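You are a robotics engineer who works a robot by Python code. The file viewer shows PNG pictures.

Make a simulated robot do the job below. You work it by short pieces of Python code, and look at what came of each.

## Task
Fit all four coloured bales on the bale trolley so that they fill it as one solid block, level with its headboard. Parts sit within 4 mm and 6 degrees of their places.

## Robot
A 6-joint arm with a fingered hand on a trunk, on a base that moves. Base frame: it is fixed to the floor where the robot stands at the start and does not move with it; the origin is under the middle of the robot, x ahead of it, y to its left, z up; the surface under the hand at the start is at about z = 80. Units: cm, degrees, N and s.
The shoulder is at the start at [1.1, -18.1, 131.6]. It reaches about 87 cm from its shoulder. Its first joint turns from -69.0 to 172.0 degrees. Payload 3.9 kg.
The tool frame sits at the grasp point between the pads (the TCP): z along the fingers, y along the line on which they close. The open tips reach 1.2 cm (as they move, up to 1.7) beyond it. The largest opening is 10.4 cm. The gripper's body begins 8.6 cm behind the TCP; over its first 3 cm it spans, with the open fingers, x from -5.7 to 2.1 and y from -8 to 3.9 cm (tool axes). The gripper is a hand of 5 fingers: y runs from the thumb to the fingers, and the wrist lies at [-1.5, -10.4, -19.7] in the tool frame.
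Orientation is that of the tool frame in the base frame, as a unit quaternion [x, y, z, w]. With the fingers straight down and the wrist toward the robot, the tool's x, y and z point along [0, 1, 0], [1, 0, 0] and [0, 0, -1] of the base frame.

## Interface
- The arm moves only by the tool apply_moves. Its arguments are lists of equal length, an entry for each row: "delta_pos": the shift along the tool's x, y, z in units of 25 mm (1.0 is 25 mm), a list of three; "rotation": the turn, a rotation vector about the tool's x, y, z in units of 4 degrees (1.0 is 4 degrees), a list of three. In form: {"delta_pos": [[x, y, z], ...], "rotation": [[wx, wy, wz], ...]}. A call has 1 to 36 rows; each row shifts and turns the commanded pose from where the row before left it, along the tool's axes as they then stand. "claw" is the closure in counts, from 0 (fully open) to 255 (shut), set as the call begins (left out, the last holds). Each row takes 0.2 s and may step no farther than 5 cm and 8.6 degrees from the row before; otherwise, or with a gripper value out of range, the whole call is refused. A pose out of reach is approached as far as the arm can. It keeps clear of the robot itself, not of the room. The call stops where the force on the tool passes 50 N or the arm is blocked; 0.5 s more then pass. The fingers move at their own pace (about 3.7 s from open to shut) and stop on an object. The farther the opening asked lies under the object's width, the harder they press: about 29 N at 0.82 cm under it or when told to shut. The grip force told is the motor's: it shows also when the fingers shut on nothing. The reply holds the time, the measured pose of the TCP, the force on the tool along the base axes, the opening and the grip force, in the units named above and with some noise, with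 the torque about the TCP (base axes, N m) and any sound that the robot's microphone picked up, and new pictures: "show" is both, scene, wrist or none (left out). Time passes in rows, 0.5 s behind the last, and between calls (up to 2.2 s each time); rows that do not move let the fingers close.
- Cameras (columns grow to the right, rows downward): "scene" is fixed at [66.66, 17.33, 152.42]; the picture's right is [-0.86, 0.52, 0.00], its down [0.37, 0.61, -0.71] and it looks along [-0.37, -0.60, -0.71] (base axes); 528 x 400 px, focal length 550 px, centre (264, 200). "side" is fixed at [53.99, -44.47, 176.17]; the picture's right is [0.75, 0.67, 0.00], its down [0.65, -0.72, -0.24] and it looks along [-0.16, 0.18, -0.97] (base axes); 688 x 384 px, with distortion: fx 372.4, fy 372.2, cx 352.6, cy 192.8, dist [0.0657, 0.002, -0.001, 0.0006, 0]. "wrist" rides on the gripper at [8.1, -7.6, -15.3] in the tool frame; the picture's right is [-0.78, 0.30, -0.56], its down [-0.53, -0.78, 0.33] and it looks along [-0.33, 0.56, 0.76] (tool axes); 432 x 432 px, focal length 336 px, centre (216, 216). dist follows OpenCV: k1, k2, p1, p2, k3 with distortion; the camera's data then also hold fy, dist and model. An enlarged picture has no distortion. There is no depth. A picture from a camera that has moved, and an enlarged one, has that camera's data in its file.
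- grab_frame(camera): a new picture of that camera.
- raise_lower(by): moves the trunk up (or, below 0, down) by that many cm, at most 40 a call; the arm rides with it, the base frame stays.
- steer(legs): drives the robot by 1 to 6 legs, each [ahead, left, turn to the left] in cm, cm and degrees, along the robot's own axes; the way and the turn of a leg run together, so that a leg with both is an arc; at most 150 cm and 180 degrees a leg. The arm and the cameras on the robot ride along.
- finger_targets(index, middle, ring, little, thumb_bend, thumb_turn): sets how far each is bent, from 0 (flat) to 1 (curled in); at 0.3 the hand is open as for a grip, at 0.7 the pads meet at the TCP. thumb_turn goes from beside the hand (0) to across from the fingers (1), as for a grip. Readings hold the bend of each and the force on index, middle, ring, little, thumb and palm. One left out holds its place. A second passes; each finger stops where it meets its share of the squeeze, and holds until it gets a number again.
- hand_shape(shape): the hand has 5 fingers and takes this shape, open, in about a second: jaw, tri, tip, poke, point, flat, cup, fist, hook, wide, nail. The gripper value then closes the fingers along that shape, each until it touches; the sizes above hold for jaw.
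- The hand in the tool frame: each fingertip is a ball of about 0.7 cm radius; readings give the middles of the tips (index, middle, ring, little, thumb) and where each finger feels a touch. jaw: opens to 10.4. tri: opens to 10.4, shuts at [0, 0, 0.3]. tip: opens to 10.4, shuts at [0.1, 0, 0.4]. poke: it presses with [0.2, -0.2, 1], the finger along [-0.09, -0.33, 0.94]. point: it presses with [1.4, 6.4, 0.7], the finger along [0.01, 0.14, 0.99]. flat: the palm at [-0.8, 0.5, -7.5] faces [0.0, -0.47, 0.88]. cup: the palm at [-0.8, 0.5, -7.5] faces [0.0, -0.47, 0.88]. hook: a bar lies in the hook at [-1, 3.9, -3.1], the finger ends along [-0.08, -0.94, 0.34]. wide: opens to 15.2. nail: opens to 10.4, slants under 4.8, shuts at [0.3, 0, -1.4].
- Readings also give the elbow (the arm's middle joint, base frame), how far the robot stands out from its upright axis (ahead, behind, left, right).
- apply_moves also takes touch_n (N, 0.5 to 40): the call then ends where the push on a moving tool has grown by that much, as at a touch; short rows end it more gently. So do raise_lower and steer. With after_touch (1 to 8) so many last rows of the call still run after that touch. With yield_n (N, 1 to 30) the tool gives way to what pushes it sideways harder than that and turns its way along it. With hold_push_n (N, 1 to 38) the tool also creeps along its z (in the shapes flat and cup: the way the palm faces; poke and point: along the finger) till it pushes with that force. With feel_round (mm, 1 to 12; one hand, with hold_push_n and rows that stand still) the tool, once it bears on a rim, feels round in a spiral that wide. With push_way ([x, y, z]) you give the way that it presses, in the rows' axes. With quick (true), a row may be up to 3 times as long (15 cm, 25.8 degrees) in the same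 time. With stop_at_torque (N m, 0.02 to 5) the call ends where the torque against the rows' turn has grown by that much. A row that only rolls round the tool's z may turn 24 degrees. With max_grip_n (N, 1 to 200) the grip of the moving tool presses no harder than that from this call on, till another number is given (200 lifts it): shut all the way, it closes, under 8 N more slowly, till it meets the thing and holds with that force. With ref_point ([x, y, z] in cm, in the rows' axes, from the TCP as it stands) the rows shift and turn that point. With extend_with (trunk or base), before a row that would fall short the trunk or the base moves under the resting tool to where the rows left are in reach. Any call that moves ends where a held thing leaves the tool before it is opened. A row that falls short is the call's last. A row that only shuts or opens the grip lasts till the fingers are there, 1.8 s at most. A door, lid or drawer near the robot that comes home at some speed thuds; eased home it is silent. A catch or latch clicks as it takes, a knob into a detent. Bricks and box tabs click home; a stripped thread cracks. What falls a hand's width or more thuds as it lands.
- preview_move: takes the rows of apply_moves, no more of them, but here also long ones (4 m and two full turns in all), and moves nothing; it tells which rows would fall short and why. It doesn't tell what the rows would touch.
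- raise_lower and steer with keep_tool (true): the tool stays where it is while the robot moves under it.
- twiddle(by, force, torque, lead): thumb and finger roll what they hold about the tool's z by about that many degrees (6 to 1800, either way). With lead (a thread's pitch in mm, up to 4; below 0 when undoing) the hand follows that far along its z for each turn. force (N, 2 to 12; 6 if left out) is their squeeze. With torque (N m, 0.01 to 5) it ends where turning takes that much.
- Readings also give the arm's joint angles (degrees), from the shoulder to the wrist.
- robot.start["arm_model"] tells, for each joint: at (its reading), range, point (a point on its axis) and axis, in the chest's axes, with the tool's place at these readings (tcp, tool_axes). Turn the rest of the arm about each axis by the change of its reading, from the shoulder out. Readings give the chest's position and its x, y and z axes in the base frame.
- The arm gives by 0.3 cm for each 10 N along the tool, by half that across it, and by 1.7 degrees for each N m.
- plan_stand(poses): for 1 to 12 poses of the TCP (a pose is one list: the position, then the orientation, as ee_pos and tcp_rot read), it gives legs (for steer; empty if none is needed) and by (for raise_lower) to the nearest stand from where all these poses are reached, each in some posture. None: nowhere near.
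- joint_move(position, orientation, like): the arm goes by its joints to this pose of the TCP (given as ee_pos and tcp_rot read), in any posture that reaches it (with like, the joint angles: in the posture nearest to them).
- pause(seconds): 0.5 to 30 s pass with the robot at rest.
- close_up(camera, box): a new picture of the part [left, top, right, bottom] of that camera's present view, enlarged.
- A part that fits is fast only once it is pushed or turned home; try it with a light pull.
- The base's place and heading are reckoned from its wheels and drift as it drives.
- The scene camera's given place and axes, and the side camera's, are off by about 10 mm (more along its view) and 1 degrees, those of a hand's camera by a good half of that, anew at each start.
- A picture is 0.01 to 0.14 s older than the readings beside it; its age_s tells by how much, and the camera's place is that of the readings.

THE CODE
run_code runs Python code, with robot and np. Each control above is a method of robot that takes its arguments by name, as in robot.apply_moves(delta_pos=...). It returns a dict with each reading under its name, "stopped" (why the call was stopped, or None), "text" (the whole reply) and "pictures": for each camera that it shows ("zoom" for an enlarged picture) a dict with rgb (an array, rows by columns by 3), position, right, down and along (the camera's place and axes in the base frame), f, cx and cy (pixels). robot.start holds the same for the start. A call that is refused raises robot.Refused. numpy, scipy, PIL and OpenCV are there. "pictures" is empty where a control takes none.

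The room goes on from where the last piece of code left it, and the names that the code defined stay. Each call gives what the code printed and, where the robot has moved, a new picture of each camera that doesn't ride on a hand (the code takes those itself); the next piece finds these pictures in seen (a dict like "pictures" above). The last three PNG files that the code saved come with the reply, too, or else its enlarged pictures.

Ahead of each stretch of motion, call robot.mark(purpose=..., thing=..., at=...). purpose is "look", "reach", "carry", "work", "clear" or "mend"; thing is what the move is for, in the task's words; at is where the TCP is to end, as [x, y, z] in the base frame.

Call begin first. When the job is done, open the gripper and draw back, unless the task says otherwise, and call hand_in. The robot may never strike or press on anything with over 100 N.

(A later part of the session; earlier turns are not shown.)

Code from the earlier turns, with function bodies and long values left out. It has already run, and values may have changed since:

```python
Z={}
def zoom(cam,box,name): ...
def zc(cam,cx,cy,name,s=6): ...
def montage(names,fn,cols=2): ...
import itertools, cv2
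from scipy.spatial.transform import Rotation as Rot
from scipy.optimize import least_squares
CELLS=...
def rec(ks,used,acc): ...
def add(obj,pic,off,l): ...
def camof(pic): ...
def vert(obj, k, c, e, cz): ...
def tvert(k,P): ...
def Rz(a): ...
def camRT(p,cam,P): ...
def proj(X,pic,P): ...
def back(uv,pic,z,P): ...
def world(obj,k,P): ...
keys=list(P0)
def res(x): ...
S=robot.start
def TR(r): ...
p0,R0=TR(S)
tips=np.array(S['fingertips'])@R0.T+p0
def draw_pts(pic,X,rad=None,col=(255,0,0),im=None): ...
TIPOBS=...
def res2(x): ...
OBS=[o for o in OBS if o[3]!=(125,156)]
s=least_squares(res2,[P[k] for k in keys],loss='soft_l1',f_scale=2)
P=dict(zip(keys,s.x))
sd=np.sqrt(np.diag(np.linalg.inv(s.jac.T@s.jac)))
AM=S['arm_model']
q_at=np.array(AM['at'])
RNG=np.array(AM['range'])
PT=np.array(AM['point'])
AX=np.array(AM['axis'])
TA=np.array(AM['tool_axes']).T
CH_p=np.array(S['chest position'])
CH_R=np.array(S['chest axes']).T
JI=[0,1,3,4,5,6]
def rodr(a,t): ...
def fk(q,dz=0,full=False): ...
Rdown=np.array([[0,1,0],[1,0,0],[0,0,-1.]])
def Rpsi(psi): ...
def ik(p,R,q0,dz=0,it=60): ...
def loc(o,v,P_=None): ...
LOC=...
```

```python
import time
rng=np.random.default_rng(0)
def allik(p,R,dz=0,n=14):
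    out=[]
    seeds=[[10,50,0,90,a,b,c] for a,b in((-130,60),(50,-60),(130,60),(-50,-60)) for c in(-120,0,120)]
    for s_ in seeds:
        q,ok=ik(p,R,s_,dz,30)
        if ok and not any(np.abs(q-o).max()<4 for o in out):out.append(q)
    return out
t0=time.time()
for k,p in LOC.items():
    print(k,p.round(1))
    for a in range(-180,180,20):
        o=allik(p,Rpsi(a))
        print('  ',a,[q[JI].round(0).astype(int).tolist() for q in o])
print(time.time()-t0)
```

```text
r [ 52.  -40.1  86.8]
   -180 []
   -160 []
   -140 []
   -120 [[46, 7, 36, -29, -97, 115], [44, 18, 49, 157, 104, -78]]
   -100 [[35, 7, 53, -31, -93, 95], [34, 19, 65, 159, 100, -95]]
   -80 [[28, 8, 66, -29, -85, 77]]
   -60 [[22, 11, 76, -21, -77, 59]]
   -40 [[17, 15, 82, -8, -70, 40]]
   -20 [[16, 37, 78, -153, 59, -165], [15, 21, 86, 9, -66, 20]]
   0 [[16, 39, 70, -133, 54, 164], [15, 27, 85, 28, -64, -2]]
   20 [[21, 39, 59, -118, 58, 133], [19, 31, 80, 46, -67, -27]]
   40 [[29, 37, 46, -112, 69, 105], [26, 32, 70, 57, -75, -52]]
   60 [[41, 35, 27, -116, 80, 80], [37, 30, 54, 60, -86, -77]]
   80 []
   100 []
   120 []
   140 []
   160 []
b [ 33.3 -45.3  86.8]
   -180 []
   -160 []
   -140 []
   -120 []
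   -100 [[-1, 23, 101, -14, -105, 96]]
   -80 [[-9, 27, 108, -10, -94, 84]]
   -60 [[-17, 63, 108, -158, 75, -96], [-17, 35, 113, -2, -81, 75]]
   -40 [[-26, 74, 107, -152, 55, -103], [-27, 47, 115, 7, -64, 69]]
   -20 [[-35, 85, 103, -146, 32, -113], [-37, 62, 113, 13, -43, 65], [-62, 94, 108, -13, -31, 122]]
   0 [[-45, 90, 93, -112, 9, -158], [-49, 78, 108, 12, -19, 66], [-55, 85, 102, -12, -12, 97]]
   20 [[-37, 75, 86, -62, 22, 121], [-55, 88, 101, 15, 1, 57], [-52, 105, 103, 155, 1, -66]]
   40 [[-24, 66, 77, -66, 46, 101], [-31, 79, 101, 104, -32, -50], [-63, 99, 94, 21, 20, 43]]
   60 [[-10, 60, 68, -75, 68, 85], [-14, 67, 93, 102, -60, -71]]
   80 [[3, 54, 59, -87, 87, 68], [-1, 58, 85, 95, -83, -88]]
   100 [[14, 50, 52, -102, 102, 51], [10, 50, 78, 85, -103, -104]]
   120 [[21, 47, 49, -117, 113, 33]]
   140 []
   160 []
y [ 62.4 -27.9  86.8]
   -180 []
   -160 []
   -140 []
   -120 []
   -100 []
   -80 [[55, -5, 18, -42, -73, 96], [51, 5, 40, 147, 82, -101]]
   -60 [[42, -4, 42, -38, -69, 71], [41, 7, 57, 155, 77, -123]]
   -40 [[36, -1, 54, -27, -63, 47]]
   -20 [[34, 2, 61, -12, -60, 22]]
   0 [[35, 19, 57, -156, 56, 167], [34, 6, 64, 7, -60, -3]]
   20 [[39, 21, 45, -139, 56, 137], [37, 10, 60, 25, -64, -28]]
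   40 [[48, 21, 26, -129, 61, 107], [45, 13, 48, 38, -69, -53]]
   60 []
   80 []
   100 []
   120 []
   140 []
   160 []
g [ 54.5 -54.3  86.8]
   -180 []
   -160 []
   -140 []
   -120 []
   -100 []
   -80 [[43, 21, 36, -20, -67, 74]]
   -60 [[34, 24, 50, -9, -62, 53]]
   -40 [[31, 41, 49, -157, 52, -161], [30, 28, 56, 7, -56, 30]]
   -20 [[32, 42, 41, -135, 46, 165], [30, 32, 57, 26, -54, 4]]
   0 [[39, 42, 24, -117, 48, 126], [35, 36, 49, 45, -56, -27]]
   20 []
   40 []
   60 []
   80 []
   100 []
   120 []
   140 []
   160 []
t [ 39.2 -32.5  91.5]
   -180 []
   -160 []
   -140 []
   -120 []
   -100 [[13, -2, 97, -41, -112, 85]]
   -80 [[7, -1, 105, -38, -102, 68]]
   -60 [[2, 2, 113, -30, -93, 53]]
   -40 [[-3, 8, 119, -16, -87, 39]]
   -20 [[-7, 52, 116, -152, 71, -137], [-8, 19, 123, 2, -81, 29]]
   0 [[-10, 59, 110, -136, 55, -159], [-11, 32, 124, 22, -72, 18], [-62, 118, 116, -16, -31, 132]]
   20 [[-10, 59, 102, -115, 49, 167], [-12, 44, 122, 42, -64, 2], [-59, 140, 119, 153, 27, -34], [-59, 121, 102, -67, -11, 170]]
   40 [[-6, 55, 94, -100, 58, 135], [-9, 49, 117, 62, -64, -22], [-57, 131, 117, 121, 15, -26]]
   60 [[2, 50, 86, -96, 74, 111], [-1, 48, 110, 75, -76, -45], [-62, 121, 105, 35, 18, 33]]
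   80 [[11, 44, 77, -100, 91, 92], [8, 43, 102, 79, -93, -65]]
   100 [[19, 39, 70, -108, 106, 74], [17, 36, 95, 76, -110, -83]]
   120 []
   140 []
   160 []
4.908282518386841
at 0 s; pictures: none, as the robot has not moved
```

```python
from scipy.ndimage import map_coordinates, gaussian_filter
def piece_edges(o,P):
    cs=set(CELLS[o]);E=[];c,e,cz=P['c'],P['e'],P['cz']
    lo=np.min(CELLS[o],0);hi=np.max(CELLS[o],0)+1
    for ax in range(3):
        a1,a2=[i for i in range(3) if i!=ax]
        for v in itertools.product(*[range(lo[i],hi[i]+1) for i in range(3)]):
            occ=[]
            for d1 in(-1,0):
                for d2 in(-1,0):
                    w=list(v);w[a1]+=d1;w[a2]+=d2
                    if tuple(w) in cs:occ.append((d1,d2))
            if len(occ)!=1:continue
            n1=np.zeros(3);n2=np.zeros(3);n1[a1]=1 if occ[0][0]<0 else -1;n2[a2]=1 if occ[0][1]<0 else -1
            d=np.zeros(3);d[ax]=1
            for t in np.linspace(.14,.86,6):
                E.append(np.r_[np.array(v)+t*d,d,n1,n2])
    return np.array(E)
EDG={o:piece_edges(o,P) for o in CELLS}
def epts(E,P): return E[:,:3]*[P['c'],P['c'],P['cz']]-(E[:,6:9]+E[:,9:12])*[P['e'],P['e'],P.get('ez',0)]-[0,0,P.get('ez',0)]
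def tboxes(P):
    W,L,t=P['W']/2,P['L']/2,P['t']
    return [([-W-t,-L-t,P['hf']-.6],[W+t,L+t,P['hf']]),([-W-t,-L-t,P['hf']],[-W,L+t,P['hw']]),([W,-L-t,P['hf']],[W+t,L+t,P['hw']]),([-W,-L-t,P['hf']],[W,-L,P['hw']]),([-W,L,P['hf']],[W,L+t,P['hh']]),([P['px0'],P['py0'],P['hf']],[P['px1'],P['py1'],P['hp']])]
def pboxes(o,P):
    cs=set(CELLS[o]);B=[];s=np.array([P['c'],P['c'],P['cz']])
    for c in cs:
        lo=np.array(c)*s;hi=lo+s
        for ax in range(3):
            for sg in(-1,1):
                w=list(c);w[ax]+=sg
                if tuple(w) not in cs:
                    if sg<0:lo[ax]+=.08 if ax<2 else .03
                    else:hi[ax]-=.08 if ax<2 else .03+2*P.get('ez',0)
        B.append((lo,hi))
    return B
def pose0(o,P): return (Rz(P[o+'a']),np.array([P[o+'x'],P[o+'y'],P['z0']]))
POSE={o:pose0(o,P) for o in 'grybt'}
def hit(X,T,o,pose,tmin,tmax):
    R,t=pose;a=(X-t)@R;d=(T-t)@R-a;out=np.zeros(len(X),bool)
    for lo,hi in (tboxes(P) if o=='t' else pboxes(o,P)):
        with np.errstate(all='ignore'):
            t1=(np.array(lo)-a)/d;t2=(np.array(hi)-a)/d
        tn=np.maximum(np.minimum(t1,t2).max(1),tmin);tf=np.minimum(np.maximum(t1,t2).min(1),tmax)
        out|=tn<tf
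    return out
def colmask(rgb,o):
    r,g,b=[rgb[...,i].astype(float)+4 for i in range(3)]
    if o=='r':return (r>1.9*g)&(g<1.5*b+6)
    if o=='g':return (g>1.35*r)&(g>1.3*b)
    if o=='b':return (b>1.35*r)&(b>1.15*g)
    if o=='y':return (r>2.3*b)&(g>1.8*b)&(g>.6*r)
def prep(pic):
    p=Z[pic]
    if 'F' not in p:
        F=gaussian_filter(p['rgb'].astype(float),(.7,.7,0));p['F']=F
    return p['F']
def search(pic,u,tn,nn,win,o=None):
    F=prep(pic);H,W=F.shape[:2]
    ss=np.arange(-win-5,win+5.01,.5);ts=np.arange(-3,3.1,1.5)
    Gd=u[:,None,None]+ss[None,:,None,None]*nn[:,None,None]+ts[None,None,:,None]*tn[:,None,None]-.5
    ins=(Gd[...,0].min((1,2))>0)&(Gd[...,0].max((1,2))<W-1)&(Gd[...,1].min((1,2))>0)&(Gd[...,1].max((1,2))<H-1)
    pr=np.stack([map_coordinates(F[...,c],[Gd[...,1],Gd[...,0]],order=1,mode='nearest').mean(2) for c in range(3)],-1)
    g=np.linalg.norm(np.gradient(pr,axis=1),axis=2)*2
    sc=g*np.exp(-.5*(ss/(win*1.0))**2)*(np.abs(ss)<=win)
    pk=(g>=np.roll(g,1,1))&(g>=np.roll(g,-1,1));sc=sc*pk
    if o in CELLS:
        m=colmask(pr,o);sc=sc*np.roll(m,6,1)
    i=np.clip(sc.argmax(1),1,len(ss)-2);k=np.arange(len(u))
    a,b,c=g[k,i-1],g[k,i],g[k,i+1]
    off=ss[i]+.5*np.clip(.5*(a-c)/(a-2*b+c-1e-9),-1,1)
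    return off,ins&(sc[k,i]>0)&(b>7)
def matches(o,pose,pic,win,poses):
    E=EDG[o];R,t=pose;X=epts(E,P)@R.T+t;Rc,T=camRT(Z[pic],camof(pic),P)
    v=T-X;v/=np.linalg.norm(v,axis=1)[:,None]
    n1=E[:,6:9]@R.T;n2=E[:,9:12]@R.T;f1=(n1*v).sum(1);f2=(n2*v).sum(1)
    top=(E[:,11]>0)&(f2>0);sil=(f1*f2<0)
    ok=(top|(sil&(np.maximum(f1,f2)>.12)))&(((X-T)@Rc)[:,2]>3)
    for oo,ps in poses.items():
        ok&=~hit(X,T,oo,pose if oo==o else ps,1e-4,1)
    idx=np.where(ok)[0]
    if len(idx)==0:return idx,np.zeros((0,2)),np.zeros((0,2))
    X=X[idx];u=proj(X,pic,P);tn=proj(X+.01*E[idx,3:6]@R.T,pic,P)-u;tn/=np.linalg.norm(tn,axis=1)[:,None]
    nn=np.c_[-tn[:,1],tn[:,0]]
    outd=np.where((top[idx]|(f2[idx]>0))[:,None],n1[idx],n2[idx])
    nn*=np.sign(((proj(X+.01*outd,pic,P)-u)*nn).sum(1))[:,None]
    off,g=search(pic,u,tn,nn,win,o)
    return idx[g],(u+off[:,None]*nn)[g],nn[g]
def overlay(pic,poses,M=None):
    im=Z[pic]['rgb'].copy();Rc,T=camRT(Z[pic],camof(pic),P)
    for o,(R,t) in poses.items():
        X=(tpts(P) if o=='t' else epts(EDG[o],P))@R.T+t
        ok=((X-T)@Rc)[:,2]>3
        for oo,ps in poses.items(): ok&=~hit(X,T,oo,ps,1e-3,1)
        for u in proj(X[ok],pic,P)-.5:
            if np.abs(u).max()<2000:cv2.circle(im,(int(u[0]*16),int(u[1]*16)),16,(0,255,255) if o=='t' else (255,255,255),-1,cv2.LINE_AA,4)
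    return im
TE=[(('px-','py-','p'),('px+','py-','p')),(('px-','py-','p'),('px-','py+','p')),(('px+','py-','p'),('px+','py+','p')),(('px-','py+','p'),('px+','py+','p')),(('px-','py-','f'),('px-','py-','p')),(('px+','py-','w'),('px+','py-','p')),
(('xi-','yi+','h'),('xi+','yi+','h')),(('xi-','yo+','h'),('xi+','yo+','h')),(('xi-','yo+','w'),('xi-','yo+','h')),(('xi+','yo+','w'),('xi+','yo+','h')),(('xi-','yi+','w'),('xi-','yi+','h')),
(('xi-','yi-','w'),('xi+','yi-','w')),(('xi-','yi-','w'),('xi-','yi+','w')),(('xi+','yi-','w'),('xi+','py-','w')),
(('xo-','yo-','w'),('xo+','yo-','w')),(('xo-','yo-','w'),('xo-','yo+','w')),(('xo+','yo-','w'),('xo+','yo+','w')),
(('xi-','yi-','f'),('xi+','yi-','f')),(('xi-','yi-','f'),('xi-','yi+','f')),(('xi+','yi-','f'),('xi+','py-','f')),(('xi-','yi+','f'),('px-','yi+','f'))]
TI=[];TT=[]
for i,(a,b) in enumerate(TE):
    n=int(np.linalg.norm(tvert(a,P)-tvert(b,P))/.45)
    for t in np.linspace(0,1,n+2)[1:-1]:TI.append(i);TT.append(t)
TI=np.array(TI);TT=np.array(TT)[:,None]
def tpts(P,dirs=False):
    A=np.array([tvert(a,P) for a,b in TE])[TI];B=np.array([tvert(b,P) for a,b in TE])[TI]
    return (B-A)/np.linalg.norm(B-A,axis=1)[:,None] if dirs else A+(B-A)*TT
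def tmatches(pic,win,poses):
    R,t=poses['t'];X=tpts(P)@R.T+t;Rc,T=camRT(Z[pic],camof(pic),P);ok=((X-T)@Rc)[:,2]>3
    for oo,ps in poses.items(): ok&=~hit(X,T,oo,ps,1e-3,1)
    idx=np.where(ok)[0]
    if len(idx)==0:return idx,np.zeros((0,2)),np.zeros((0,2))
    X=X[idx];u=proj(X,pic,P);tn=proj(X+.01*tpts(P,True)[idx]@R.T,pic,P)-u;tn/=np.linalg.norm(tn,axis=1)[:,None];nn=np.c_[-tn[:,1],tn[:,0]]
    off,g=search(pic,u,tn,nn,win)
    return idx[g],(u+off[:,None]*nn)[g],nn[g]
STAT=[(o,c+'_'+o) for o in'gryb' for c in('sc','sd')]+[('r','w_r'),('y','w_y')]+[('t',n) for n in['sc_t1','sc_t2','sd_t1','w_t1','w_t2','w_t3','w_t4']]
P['ez']=0.02;keys=list(P)
EXTRA=[]
def bundle(wins=(4,3,2.5)):
    global P,POSE0
    for win in wins:
        ps={o:pose0(o,P) for o in'grybt'}
        MM=[(o,pic,tmatches(pic,win,ps) if o=='t' else matches(o,ps[o],pic,win,ps)) for o,pic in STAT]
        def f(x,rep=False):
            Q=dict(zip(keys,x));r=[];tp=tpts(Q)
            for o,pic,(idx,u,nn) in MM:
                R,t=pose0(o,Q);X=(tp[idx] if o=='t' else epts(EDG[o][idx],Q))@R.T+t
                d=((proj(X,pic,Q)-u)*nn).sum(1);r.append(d/(2 if o=='t' else 1))
                if rep:print(o,pic,len(d),np.median(np.abs(d)).round(2) if len(d) else '',end=' | ')
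            for cam,s_ in(('scene',1),('side',1),('wrist',.55)):
                r.append([Q[cam+str(i)]/(s_*[.6,.6,1.2,.6,.6,.6][i]) for i in range(6)])
            for i,pic,uv,sg in TIPOBS: r.append((proj(tips[i],pic,Q)-uv)/sg)
            for ex in EXTRA:r.append(ex(Q))
            return np.concatenate(r)
        s=least_squares(f,[P[k] for k in keys],loss='soft_l1',f_scale=1,max_nfev=25,x_scale='jac')
        P=dict(zip(keys,s.x))
    f(s.x,True);sd=np.sqrt(np.diag(np.linalg.pinv(s.jac.T@s.jac)))
    print('\n'+'; '.join(f'{k} {P[k]:.3f}±{d:.2f}' for k,d in zip(keys,sd)))
t0=time.time();bundle();print(time.time()-t0)
POSE={o:pose0(o,P) for o in 'grybt'}
montage([overlay(n,POSE) for n in['sc_r','sc_y','sc_t1','sc_t2']],'a.png')
# joint path to the red bale
pr=loc('r',(1.5,.6,2));qr,ok=ik(pr+[0,0,9],Rpsi(P['ra']),[28,8,0,66,-29,-85,77]);print(pr,qr.round(),ok)
for t in np.linspace(0,1,11):
    p_,R_=fk(q_at+(qr-q_at)*t);print(p_.round(1),R_[:,2].round(2))
```

```text
g sc_g 96 0.15 | g sd_g 60 0.1 | r sc_r 118 0.1 | r sd_r 72 0.08 | y sc_y 111 0.18 | y sd_y 75 0.08 | b sc_b 118 0.09 | b sd_b 86 0.08 | r w_r 117 0.19 | y w_y 103 0.2 | t sc_t1 213 0.17 | t sc_t2 135 0.21 | t sd_t1 208 0.25 | t w_t1 85 0.17 | t w_t2 56 0.19 | t w_t3 72 0.16 | t w_t4 39 0.13 | 
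c 2.792±0.03; e 0.046±0.00; cz 2.797±0.03; z0 81.260±0.29; W 8.482±0.08; L 11.279±0.11; t 0.582±0.01; px0 1.442±0.02; px1 4.137±0.04; py0 2.849±0.03; py1 5.555±0.06; hf 4.175±0.05; hw 5.957±0.06; hh 9.778±0.10; hp 9.774±0.10; gx 50.197±0.16; gy -56.855±0.28; ga -3.266±0.31; rx 49.657±0.08; ry -36.421±0.11; ra -75.360±0.30; yx 58.503±0.14; yy -32.188±0.10; ya 32.940±0.31; bx 40.012±0.13; by -47.802±0.21; ba 148.650±0.31; tx 39.251±0.09; ty -32.572±0.09; ta -14.501±0.30; scene0 -1.010±0.28; scene1 0.256±0.10; scene2 -0.263±0.62; scene3 0.343±0.03; scene4 -0.386±0.21; scene5 -0.632±0.21; side0 -0.054±0.17; side1 0.241±0.19; side2 0.284±0.65; side3 0.266±0.12; side4 0.230±0.11; side5 -0.512±0.29; wrist0 -0.219±0.07; wrist1 -0.284±0.10; wrist2 0.942±0.20; wrist3 -0.240±0.17; wrist4 -0.363±0.11; wrist5 0.102±0.23; ez 0.020±0.01
1.5079360008239746
[ 52.33619872 -40.04949554  86.84343648] [ 30.  10.   0.  79. -26. -96.  65.] True
[ 41.9 -27.7 108.8] [ 0. -0. -1.]
[ 46.6 -19.8 114.2] [ 0.18  0.55 -0.81]
[ 50.1 -15.8 123.2] [ 0.3   0.91 -0.3 ]
[ 52.5 -17.6 132.9] [0.36 0.86 0.35]
[ 54.3 -24.7 139.5] [0.38 0.42 0.82]
[ 55.8 -34.7 140.6] [ 0.37 -0.22  0.9 ]
[ 56.9 -43.9 135.7] [ 0.34 -0.76  0.56]
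[ 57.4 -49.6 126.2] [ 0.27 -0.96 -0.02]
[ 56.9 -50.5 114.8] [ 0.18 -0.8  -0.57]
[ 55.3 -46.8 104.1] [ 0.09 -0.41 -0.91]
[ 52.3 -40.   95.9] [ 0.  0. -1.]
at 0 s; pictures: a.png
```

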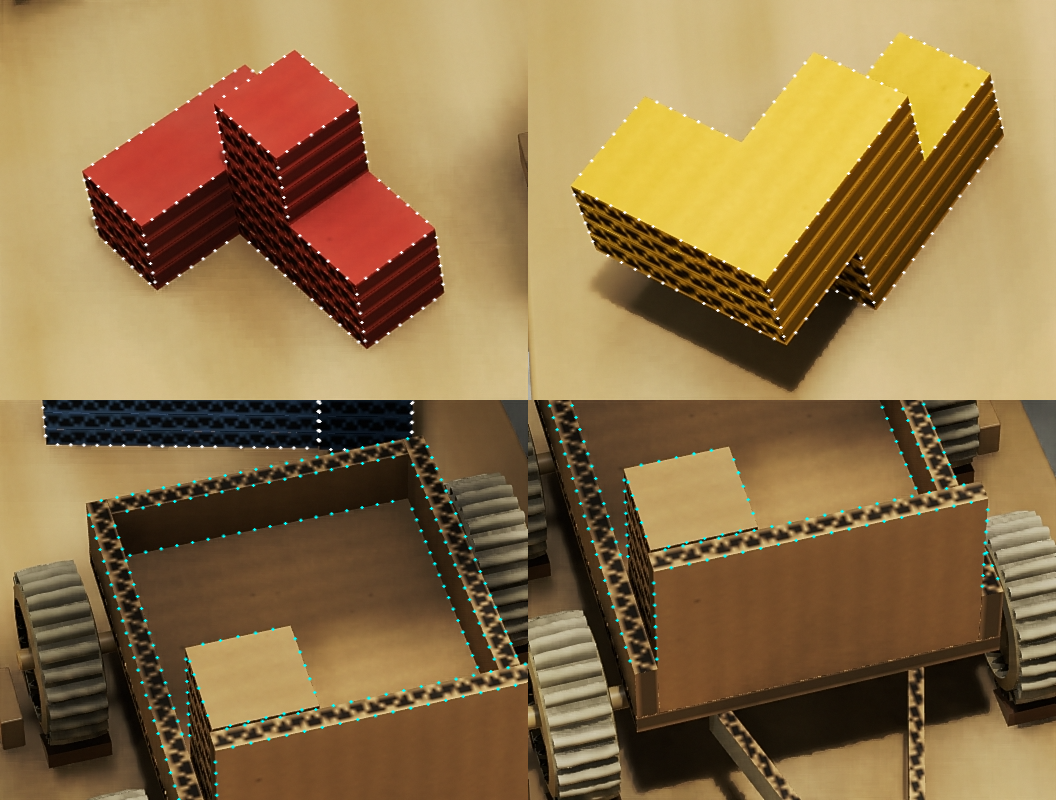

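```python
def show(r,ks=('t','stopped','ee_pos','tcp_rot','force','finger_gap','grip_force','finger forces','fingertips','joint angles')):
    print({k:r.get(k) for k in ks})
robot.mark(purpose='reach',thing='red bale',at=(pr+[0,0,-.4]).round(1).tolist())
r=robot.hand_shape(shape='tip');print(r['text'])
try:
    r=robot.joint_move(position=(pr+[0,0,12]).tolist(),orientation=Rot.from_matrix(Rpsi(P['ra'])).as_quat().tolist(),like=qr.tolist())
    print(r['text'])
except robot.Refused as e: print('refused',e)
LAST=r
```

```text
t: 0.9
ee_pos: [42.04, -28.15, 108.59]
tcp_rot: [0.707, 0.707, 0.0, -0.001]
force: [-0.8, 0.8, 0.6]
torque: [-0.01, 0.01, 0.01]
finger_gap: 10.32
grip_force: 0.0
shape: tip
bend: [0.31, 0.9, 0.92, 0.92, 0.3, 0.97]
finger forces: [0.0, 0.0, 0.1, 0.0, 0.0, 0.0]
fingertips: [[0.0, 5.75, 0.32], [-0.92, -0.33, -4.2], [-2.47, -0.77, -5.06], [-3.61, -0.89, -5.66], [0.04, -5.9, 0.26]]
joint angles: [17.9, 56.1, 0.0, 121.0, -128.6, 89.3, -154.7]
elbow: [9.82, -45.81, 114.8]
trunk travel left (down, up): [-41.8, 3.9]
robot x, y, heading: [-0.07, -0.02, -0.3]
stands out: [48.7, 28.4, 28.4, 53.9]
chest position: [-2.85, -0.51, 131.47]
chest axes: [[1.0, 0.0, -0.0053], [0.0, 1.0, 0.0035], [0.0053, -0.0035, 1.0]]
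t: 7.2
ee_pos: [52.41, -40.0, 98.86]
tcp_rot: [0.992, 0.129, -0.002, 0.001]
force: [-0.1, 0.4, -0.5]
torque: [0.03, 0.0, 0.01]
finger_gap: 10.4
grip_force: 0.2
shape: tip
bend: [0.3, 0.93, 0.95, 0.96, 0.3, 0.97]
finger forces: [0.1, 0.1, 0.1, 0.0, 0.0, 0.0]
fingertips: [[0.07, 5.78, 0.15], [-0.91, -0.36, -4.68], [-2.47, -0.69, -5.49], [-3.72, -0.9, -6.15], [0.1, -6.07, 0.13]]
joint angles: [32.4, 10.0, 0.0, 82.3, -27.0, -100.3, 62.4]
elbow: [20.97, -23.84, 105.72]
trunk travel left (down, up): [-41.8, 3.9]
robot x, y, heading: [-0.07, -0.02, -0.3]
stands out: [55.6, 28.4, 28.4, 46.8]
chest position: [-2.62, -0.32, 131.61]
chest axes: [[1.0, 0.0, -0.0062], [0.0, 1.0, 0.0026], [0.0062, -0.0026, 1.0]]
at 7 s; pictures: scene, side
```

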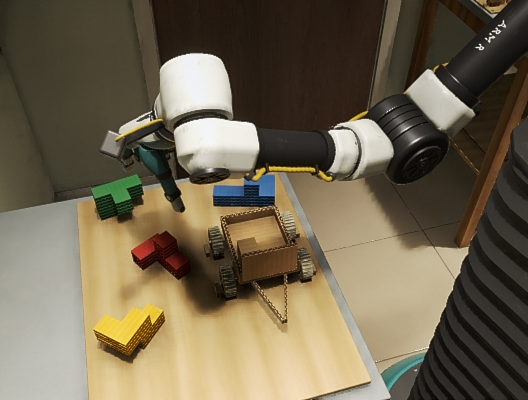

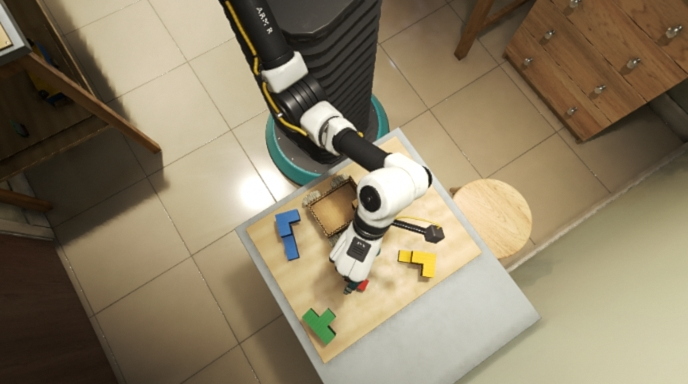

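```python
CNT=[0]
PRE={'scene':'sc','side':'sd','wrist':'w'}
def full(cam):
    r=robot.grab_frame(camera=cam);CNT[0]+=1;n=f'{PRE[cam]}_F{CNT[0]}';Z[n]=r['pictures'][cam];Z[n]['read']={k:v for k,v in r.items() if k!='pictures'};return n
def shot(cam,X,fn=None,margin=1.25,maxs=6):
    fn=fn or full(cam);u=proj(X,fn,P);H,W=Z[fn]['rgb'].shape[:2]
    lo=np.clip(u.min(0),0,[W,H]);hi=np.clip(u.max(0),0,[W,H])
    if (hi-lo).min()<5:return None
    s_=max(1,min(maxs,W/((hi-lo)[0]*margin),H/((hi-lo)[1]*margin)));c=(lo+hi)/2
    CNT[0]+=1;n=f'{PRE[cam]}_{CNT[0]}';zc(cam,c[0],c[1],n,s_);return n
def opts(o,pose): return (tpts(P) if o=='t' else epts(EDG[o],P))@pose[0].T+pose[1]
fn=full('wrist');print(Z[fn]['read'].keys());print(Z[fn]['read']['text'][:300])
ns={o:shot('wrist',opts(o,POSE[o]),fn) for o in 'rgb'};print(ns)
for n in [fn]+[n for n in ns.values() if n]:print(Z[n]['position'],Z[n]['along'],Z[n]['right'])
nt=shot('side',opts('t',POSE['t']))
montage([overlay(fn,POSE)]+[overlay(n,POSE) for n in ns.values() if n],'a.png')
montage([overlay(nt,POSE)],'b.png',1)
```

```text
dict_keys(['stopped', 'text', 'taken'])
taken
{'r': 'w_2', 'g': 'w_3', 'b': 'w_4'}
[ 58.15 -30.61 114.01] [-0.1839 -0.6239 -0.7595] [-0.6734 -0.4829  0.5597]
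[ 58.15 -30.61 114.01] [-0.1839 -0.6239 -0.7595] [-0.6734 -0.4829  0.5597]
[ 58.15 -30.61 114.01] [-0.1839 -0.6239 -0.7595] [-0.6734 -0.4829  0.5597]
[ 58.15 -30.61 114.01] [-0.1839 -0.6239 -0.7595] [-0.6734 -0.4829  0.5597]
at 7 s; pictures: a.png, b.png
```

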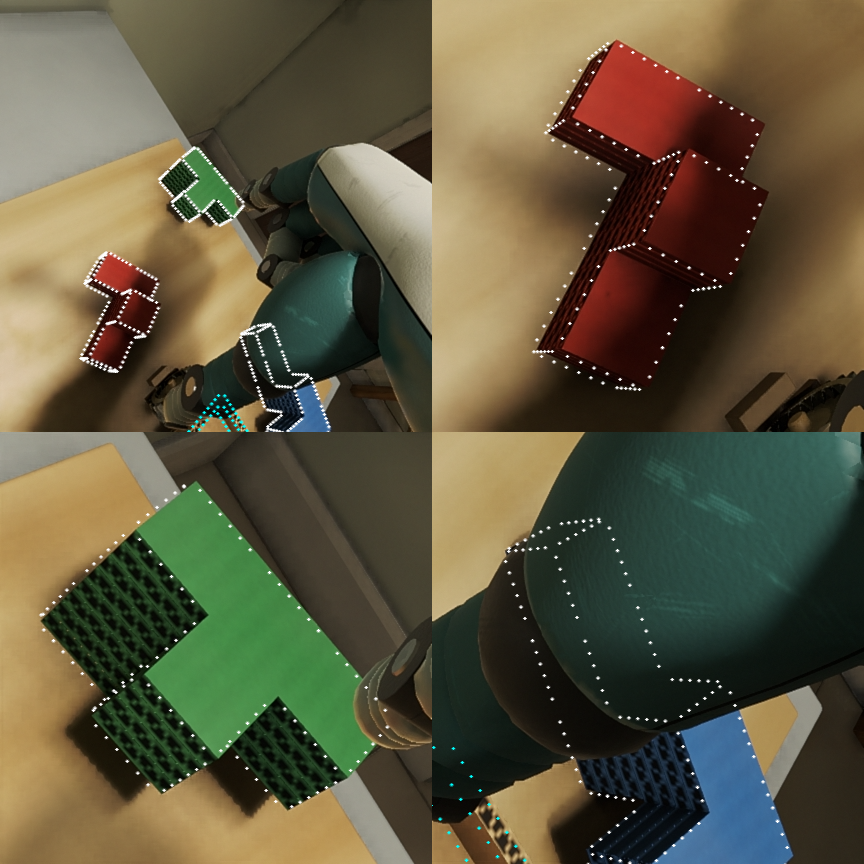

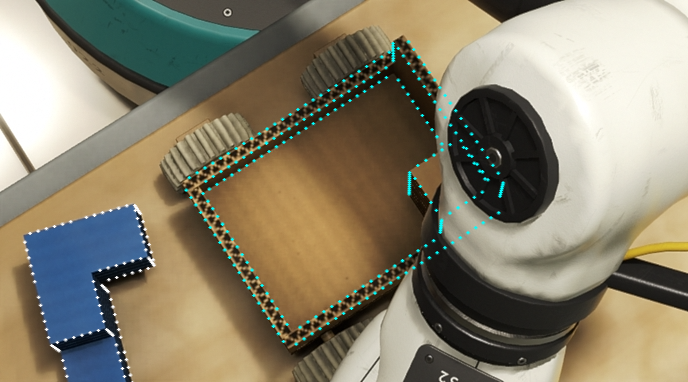

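```python
def camRT(p,cam,P):
    if 'R' not in p:
        R=np.array([p['right'],p['down'],p['along']]).T
        U,_,Vt=np.linalg.svd(R);p['R']=U@Vt
    R=p['R']
    d=np.array([P[cam+str(i)] for i in range(6)])
    if 'k' in p and p['k']+'0' in P: d=d+[P[p['k']+str(i)] for i in range(6)]
    if 'd' in p: d=d+p['d']
    return R@Rot.from_rotvec(np.radians(d[3:])).as_matrix(), np.array(p['position'])+R@d[:3]
KS=[]
def newk(pics):
    global keys
    k=f'k{len(KS)}_';KS.append(k)
    for n in pics:Z[n]['k']=k
    for i in range(6):P[k+str(i)]=0.
    keys=list(P)
EXTRA=[lambda Q:np.array([Q[k+str(i)]/[.04,.04,.04,.08,.08,.08][i] for k in KS for i in range(6)])]
newk(['w_r','w_y','w_t1','w_t2','w_t3','w_t4']);newk(['w_2','w_3'])
STAT+=[('r','w_2'),('g','w_3')]
bundle((14,10,6,3,2.5))
POSE={o:pose0(o,P) for o in 'grybt'}
montage([overlay(n,POSE) for n in ['w_2','w_3']],'a.png')
```

```text
g sc_g 96 0.15 | g sd_g 60 0.09 | r sc_r 118 0.11 | r sd_r 72 0.08 | y sc_y 111 0.17 | y sd_y 75 0.07 | b sc_b 118 0.09 | b sd_b 86 0.08 | r w_r 117 0.19 | y w_y 103 0.2 | t sc_t1 212 0.17 | t sc_t2 135 0.23 | t sd_t1 208 0.26 | t w_t1 85 0.21 | t w_t2 56 0.19 | t w_t3 72 0.17 | t w_t4 39 0.14 | r w_2 90 0.14 | g w_3 95 0.17 | 
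c 2.804±0.01; e 0.046±0.00; cz 2.809±0.01; z0 81.133±0.14; W 8.520±0.03; L 11.332±0.05; t 0.585±0.00; px0 1.448±0.01; px1 4.156±0.02; py0 2.861±0.02; py1 5.580±0.03; hf 4.198±0.03; hw 5.988±0.03; hh 9.832±0.04; hp 9.825±0.05; gx 50.090±0.10; gy -57.000±0.10; ga -3.445±0.25; rx 49.605±0.05; ry -36.478±0.06; ra -75.527±0.25; yx 58.502±0.08; yy -32.249±0.09; ya 32.775±0.25; bx 39.883±0.07; by -47.880±0.07; ba 148.495±0.25; tx 39.163±0.05; ty -32.579±0.06; ta -14.669±0.24; scene0 -1.098±0.25; scene1 0.252±0.09; scene2 -0.547±0.31; scene3 0.335±0.03; scene4 -0.269±0.17; scene5 -0.523±0.17; side0 -0.146±0.15; side1 0.236±0.18; side2 -0.016±0.30; side3 0.282±0.12; side4 0.257±0.11; side5 -0.355±0.24; wrist0 -0.250±0.06; wrist1 -0.304±0.09; wrist2 0.829±0.13; wrist3 -0.302±0.16; wrist4 -0.326±0.11; wrist5 0.211±0.19; ez 0.019±0.00; k0_0 0.002±0.04; k0_1 0.012±0.04; k0_2 0.007±0.04; k0_3 -0.043±0.07; k0_4 0.013±0.07; k0_5 0.014±0.06; k1_0 -0.010±0.04; k1_1 0.001±0.04; k1_2 -0.005±0.04; k1_3 0.001±0.07; k1_4 -0.037±0.07; k1_5 -0.001±0.06
at 7 s; pictures: a.png
```

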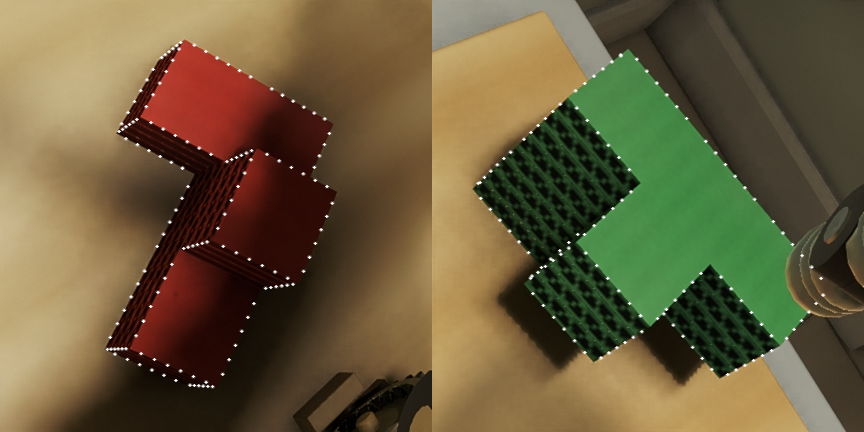

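```python
from scipy.spatial.transform import Slerp
def rows_from(p,R,poses):
    dp=[];dr=[]
    for p2,R2 in poses:
        dp.append((R.T@(p2-p)/2.5).tolist());dr.append((Rot.from_matrix(R.T@R2).as_rotvec(degrees=True)/4).tolist());p,R=p2,R2
    return dp,dr
def ease(n):
    t=np.arange(1,n+1)/n;return .35*t+.65*(3*t**2-2*t**3)
def line(p,R,p2,R2,n,e=True):
    s=ease(n) if e else np.arange(1,n+1)/n
    sl=Slerp([0,1],Rot.from_matrix([R,R2]))
    return [(p+(p2-p)*t,sl(min(t,1)).as_matrix()) for t in s]
CMD=None
def run(poses,base=None,**kw):
    global LAST,CMD
    p,R=base or TR(LAST)
    dp,dr=rows_from(p,R,poses)
    LAST=robot.apply_moves(delta_pos=dp,rotation=dr,**kw);CMD=poses[-1]
    p,R=TR(LAST);show(LAST)
    print('  err',(p-CMD[0]).round(2),Rot.from_matrix(R@CMD[1].T).as_rotvec(degrees=True).round(2),[l for l in LAST['text'].split('\n') if 'sound' in l or 'touch' in l or 'heard' in l])
    return LAST
def goto(p2,R2,n,e=True,**kw):
    p,R=TR(LAST);return run(line(p,R,np.array(p2,float),R2,n,e),**kw)
def still(n,**kw):
    global LAST
    LAST=robot.apply_moves(delta_pos=[[0,0,0]]*n,rotation=[[0,0,0]]*n,**kw);print(LAST['text']);return LAST
pr=loc('r',(1.5,.62,2))+[0,0,-.15]
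robot.mark(purpose='reach',thing='red bale',at=pr.round(1).tolist())
goto(pr,Rpsi(P['ra']),10,claw=135)
fn=full('wrist');n1=shot('wrist',opts('r',POSE['r']),fn);n2=shot('scene',opts('r',POSE['r']))
montage([overlay(n,POSE) for n in [n1,n2]],'a.png')
```

```text
{'t': 9.5, 'stopped': None, 'ee_pos': [52.28, -40.27, 86.51], 'tcp_rot': [0.992, 0.125, 0.0, 0.001], 'force': [0.9, -0.5, 0.5], 'finger_gap': 4.81, 'grip_force': 0.2, 'finger forces': [0.1, 0.1, 0.0, 0.0, 0.0, 0.0], 'fingertips': [[-0.01, 3.11, 0.38], [-0.91, -0.36, -4.68], [-2.47, -0.69, -5.49], [-3.6, -0.79, -6.2], [-0.08, -3.15, 0.31]], 'joint angles': [26.5, 8.6, 0.0, 68.0, -27.7, -82.9, 73.2]}
  err [-0.06 -0.15 -0.08] [-0.11 -0.01 -0.11] []
at 10 s; pictures: scene, side, a.png
```

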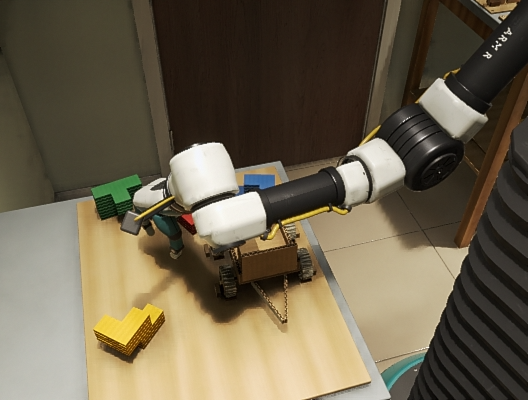

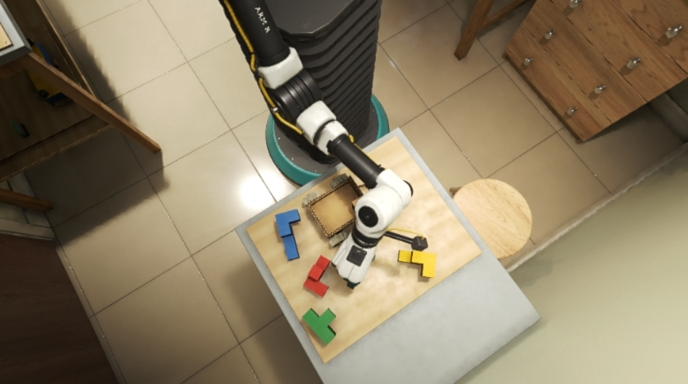

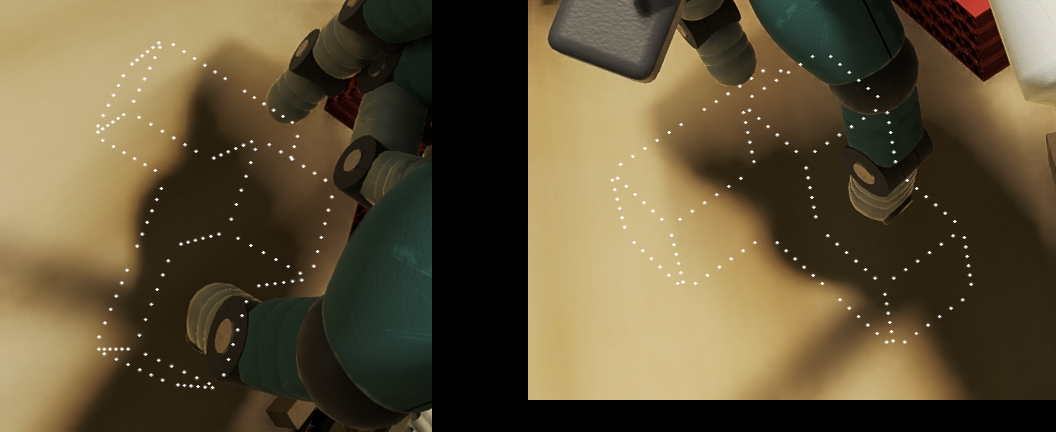

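```python
print(LAST['text'])
zc('side',317,275,'sd_r2')
fs=full('side');fw=full('wrist');fc=full('scene')
zc('side',330,265,'sd_all2',2.1)
montage([overlay(n,POSE) for n in ['sd_r2','sd_all2']],'a.png')
montage([overlay(n,POSE) for n in [fw,fc]],'b.png')
```

```text
t: 9.5
ee_pos: [52.28, -40.27, 86.51]
tcp_rot: [0.992, 0.125, 0.0, 0.001]
force: [0.9, -0.5, 0.5]
torque: [0.01, 0.01, 0.03]
finger_gap: 4.81
grip_force: 0.2
shape: tip
bend: [0.51, 0.93, 0.95, 0.96, 0.52, 1.0]
finger forces: [0.1, 0.1, 0.0, 0.0, 0.0, 0.0]
fingertips: [[-0.01, 3.11, 0.38], [-0.91, -0.36, -4.68], [-2.47, -0.69, -5.49], [-3.6, -0.79, -6.2], [-0.08, -3.15, 0.31]]
joint angles: [26.5, 8.6, 0.0, 68.0, -27.7, -82.9, 73.2]
elbow: [18.29, -23.2, 103.34]
joints allow a turn about the tool's z of: [50.0, -150.0]
trunk travel left (down, up): [-41.8, 3.9]
robot x, y, heading: [-0.07, -0.02, -0.3]
stands out: [55.6, 28.4, 28.4, 45.4]
chest position: [-2.63, -0.32, 131.61]
chest axes: [[1.0, 0.0, -0.0061], [0.0, 1.0, 0.0026], [0.0061, -0.0026, 1.0]]
at 10 s; pictures: a.png, b.png
```

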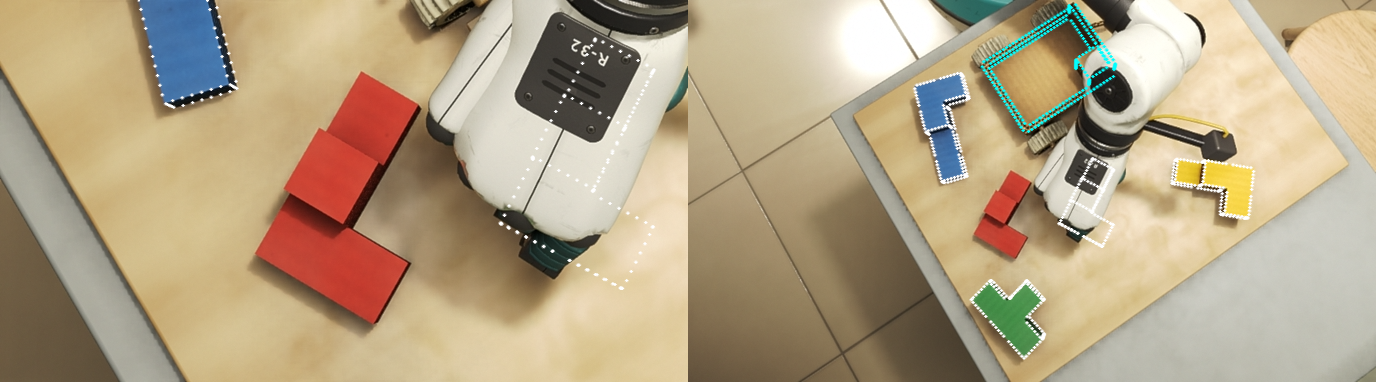

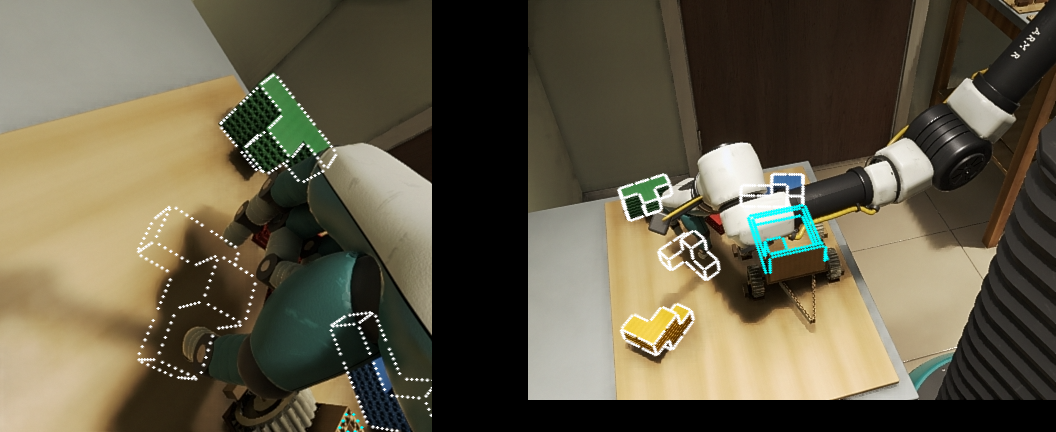

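```python
def com(o): return (np.mean(CELLS[o],0)+.5)*[P['c'],P['c'],P['cz']]
def fit(o,pose,pics,wins=(10,6,4,2.5),planar=False,poses=None,verbose=True):
    poses=dict(poses or POSE);cm=com(o);pics=[p for p in pics if p]
    def ap(pose,x):
        if planar:x=np.array([x[0],x[1],0,0,0,x[2]])
        R,t=pose;R2=Rot.from_rotvec(np.radians(x[3:])).as_matrix()@R
        return R2,t+R@cm-R2@cm+x[:3]
    for win in wins:
        MM=[(pic,matches(o,pose,pic,win,poses)) for pic in pics]
        def f(x,sep=False):
            R,t=ap(pose,x)
            r=[((proj(epts(EDG[o][idx],P)@R.T+t,pic,P)-u)*nn).sum(1) for pic,(idx,u,nn) in MM]
            return r if sep else np.concatenate(r+[x*.05])
        s=least_squares(f,np.zeros(3 if planar else 6),loss='cauchy',f_scale=max(.6,win/4))
        rr=f(s.x,True);pose=ap(pose,s.x)
    if verbose:print(o,[(pic,len(d),round(float(np.median(np.abs(d))),2) if len(d) else None) for pic,d in zip(pics,rr)],'sd',np.sqrt(np.diag(np.linalg.pinv(s.jac.T@s.jac))).round(3))
    return pose
def desc(pose): return pose[1].round(2),Rot.from_matrix(pose[0]).as_euler('ZYX',degrees=True).round(2)
a=back((361,72),'sd_r2',P['z0']+2.8,P);b=back((255,254),'sd_r2',P['z0']+2.8,P)
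ps=(Rz(np.degrees(np.arctan2(*(b-a)[1::-1]))),np.r_[a[:2],P['z0']])
old=POSE['r'];POSE['r']=fit('r',ps,['sd_r2'],planar=True);print(desc(old),desc(POSE['r']))
montage([overlay('sd_r2',POSE),overlay(n2,POSE)],'a.png')
def locp(o,v): return POSE[o][0]@(np.array(v)*P['c'])+POSE[o][1]
def yaw(R): return np.degrees(np.arctan2(R[1,0],R[0,0]))
pr=locp('r',(1.5,.62,2))+[0,0,-.55];Rr=Rpsi(yaw(POSE['r'][0]))
print(pr,ik(pr,Rr,LAST['joint angles']))
```

```text
r [('sd_r2', 72, 0.07)] sd [0.007 0.007 0.151]
(array([ 49.6 , -36.48,  81.13]), array([-75.53,   0.  ,   0.  ])) (array([ 43.4 , -43.88,  81.13]), array([-77.53,   0.  ,   0.  ]))
[ 46.00531858 -47.60786783  86.19021793] (array([ 16.49111858,  20.13106421,   0.        ,  78.01697977,
       -16.06550115, -84.114123  ,  73.7200107 ]), True)
at 10 s; pictures: a.png
```

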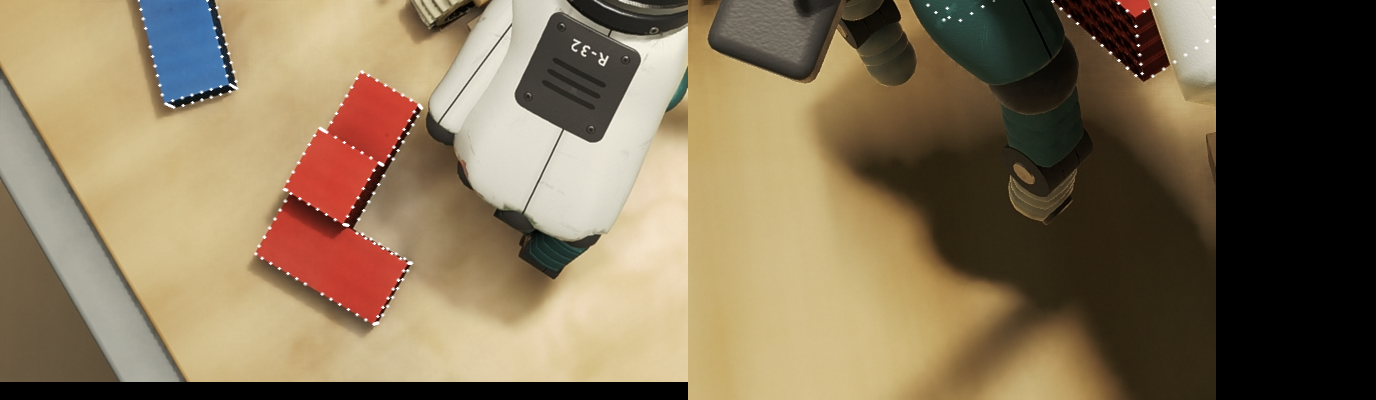

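```python
from math import comb
def bez(C,t): 
    C=np.array(C,float);n=len(C)-1
    return sum(comb(n,i)*t**i*(1-t)**(n-i)*C[i] for i in range(n+1))
def sstep(t,a,b): t=np.clip((t-a)/(b-a),0,1);return 3*t*t-2*t**3
p,R=TR(LAST);sl=Slerp([0,1],Rot.from_matrix([R,Rr]));up=np.array([0,0,1.])
poses=[(bez([p,p+4*up,(p+pr)/2+5*up,pr+5*up,pr+4*up,pr],t),sl(sstep(t,0,.7)).as_matrix()) for t in ease(11)]
robot.mark(purpose='reach',thing='red bale',at=pr.round(1).tolist())
run(poses)
fn=full('wrist');n1=shot('wrist',opts('r',POSE['r']),fn);n2=shot('scene',opts('r',POSE['r']))
montage([overlay(n,POSE) for n in [n1,n2]],'a.png')
```

```text
{'t': 12.2, 'stopped': None, 'ee_pos': [45.89, -47.45, 86.26], 'tcp_rot': [0.994, 0.11, 0.0, -0.005], 'force': [0.5, -0.4, 0.0], 'finger_gap': 4.81, 'grip_force': 0.1, 'finger forces': [0.0, 0.0, 0.0, 0.0, 0.0, 0.0], 'fingertips': [[-0.01, 3.11, 0.38], [-0.91, -0.36, -4.68], [-2.47, -0.69, -5.49], [-3.6, -0.79, -6.2], [-0.08, -3.15, 0.31]], 'joint angles': [16.2, 20.0, 0.0, 79.0, -16.0, -84.9, 73.5]}
  err [-0.12  0.16  0.07] [0.57 0.06 0.15] []
at 12 s; pictures: scene, side, a.png
```

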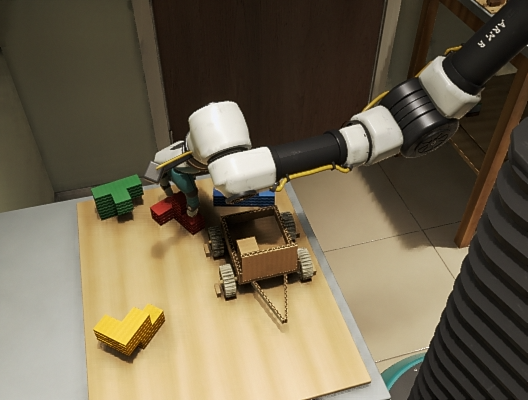

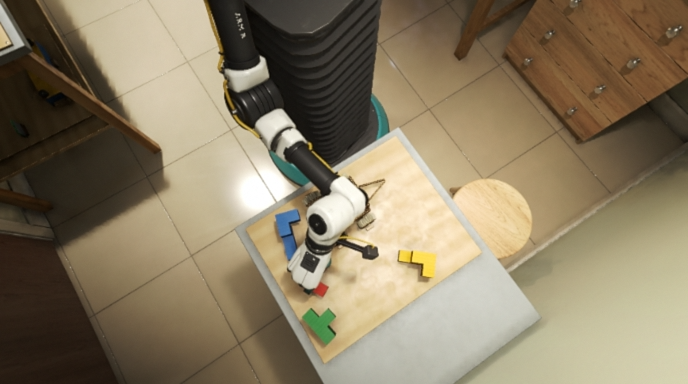

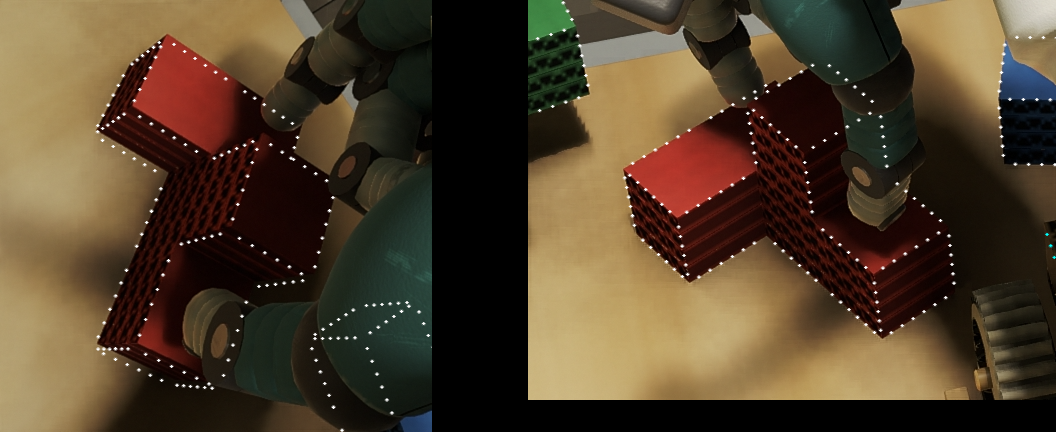

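```python
pw=fit('r',POSE['r'],[n1]);pc=fit('r',POSE['r'],[n2],planar=True)
print(desc(pw),desc(pc),desc(POSE['r']))
p,R=TR(LAST)
for ps in(pw,pc): print(R.T@(ps[0]@(np.array([1.5,.5,2])*P['c'])+ps[1]-p))
print(Z[n1]['position'],R.T@(Z[n1]['position']-p),Z[n1]['age_s'],Z[fn]['position'],(R.T@Z[n1]['R']).round(4))
print(R0.T@(Z['w_r']['position']-p0),(R0.T@Z['w_r']['R']).round(4))
fn2=full('wrist');n3=shot('wrist',opts('r',POSE['r']),fn2);print(Z[n3]['position'],desc(fit('r',POSE['r'],[n3])))
ng=shot('wrist',opts('g',POSE['g']),fn2)
montage([overlay(n1,{**POSE,'r':pw}),overlay(n3,POSE),overlay(ng,POSE),overlay(fn2,POSE)],'a.png')
```

```text
r [('w_15', 85, 0.1)] sd [0.008 0.013 0.025 0.208 0.216 0.146]
r [('sc_17', 80, 0.12)] sd [0.006 0.007 0.147]
(array([ 43.42, -44.03,  81.22]), array([-77.52,  -0.21,  -0.5 ])) (array([ 43.39, -43.87,  81.13]), array([-77.55,   0.  ,   0.  ])) (array([ 43.4 , -43.88,  81.13]), array([-77.53,   0.  ,   0.  ]))
[-0.21708737  0.3044953  -0.57094157]
[-0.2632531   0.16380787 -0.48215955]
[ 52.28 -38.46 101.43] [  8.21768794  -7.52565286 -15.08692328] 0.039 [ 52.28 -38.46 101.43] [[-0.7743 -0.5351 -0.338 ]
 [ 0.2924 -0.7761  0.5588]
 [-0.5613  0.3338  0.7573]]
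[  7.96162498  -7.81162498 -15.27772047] [[-0.776  -0.5343 -0.3353]
 [ 0.2947 -0.777   0.5563]
 [-0.5577  0.3329  0.7604]]
r [('w_19', 85, 0.1)] sd [0.008 0.013 0.025 0.208 0.217 0.147]
[ 52.28 -38.46 101.43] (array([ 43.42, -44.03,  81.22]), array([-77.51,  -0.21,  -0.51]))
at 12 s; pictures: a.png
```

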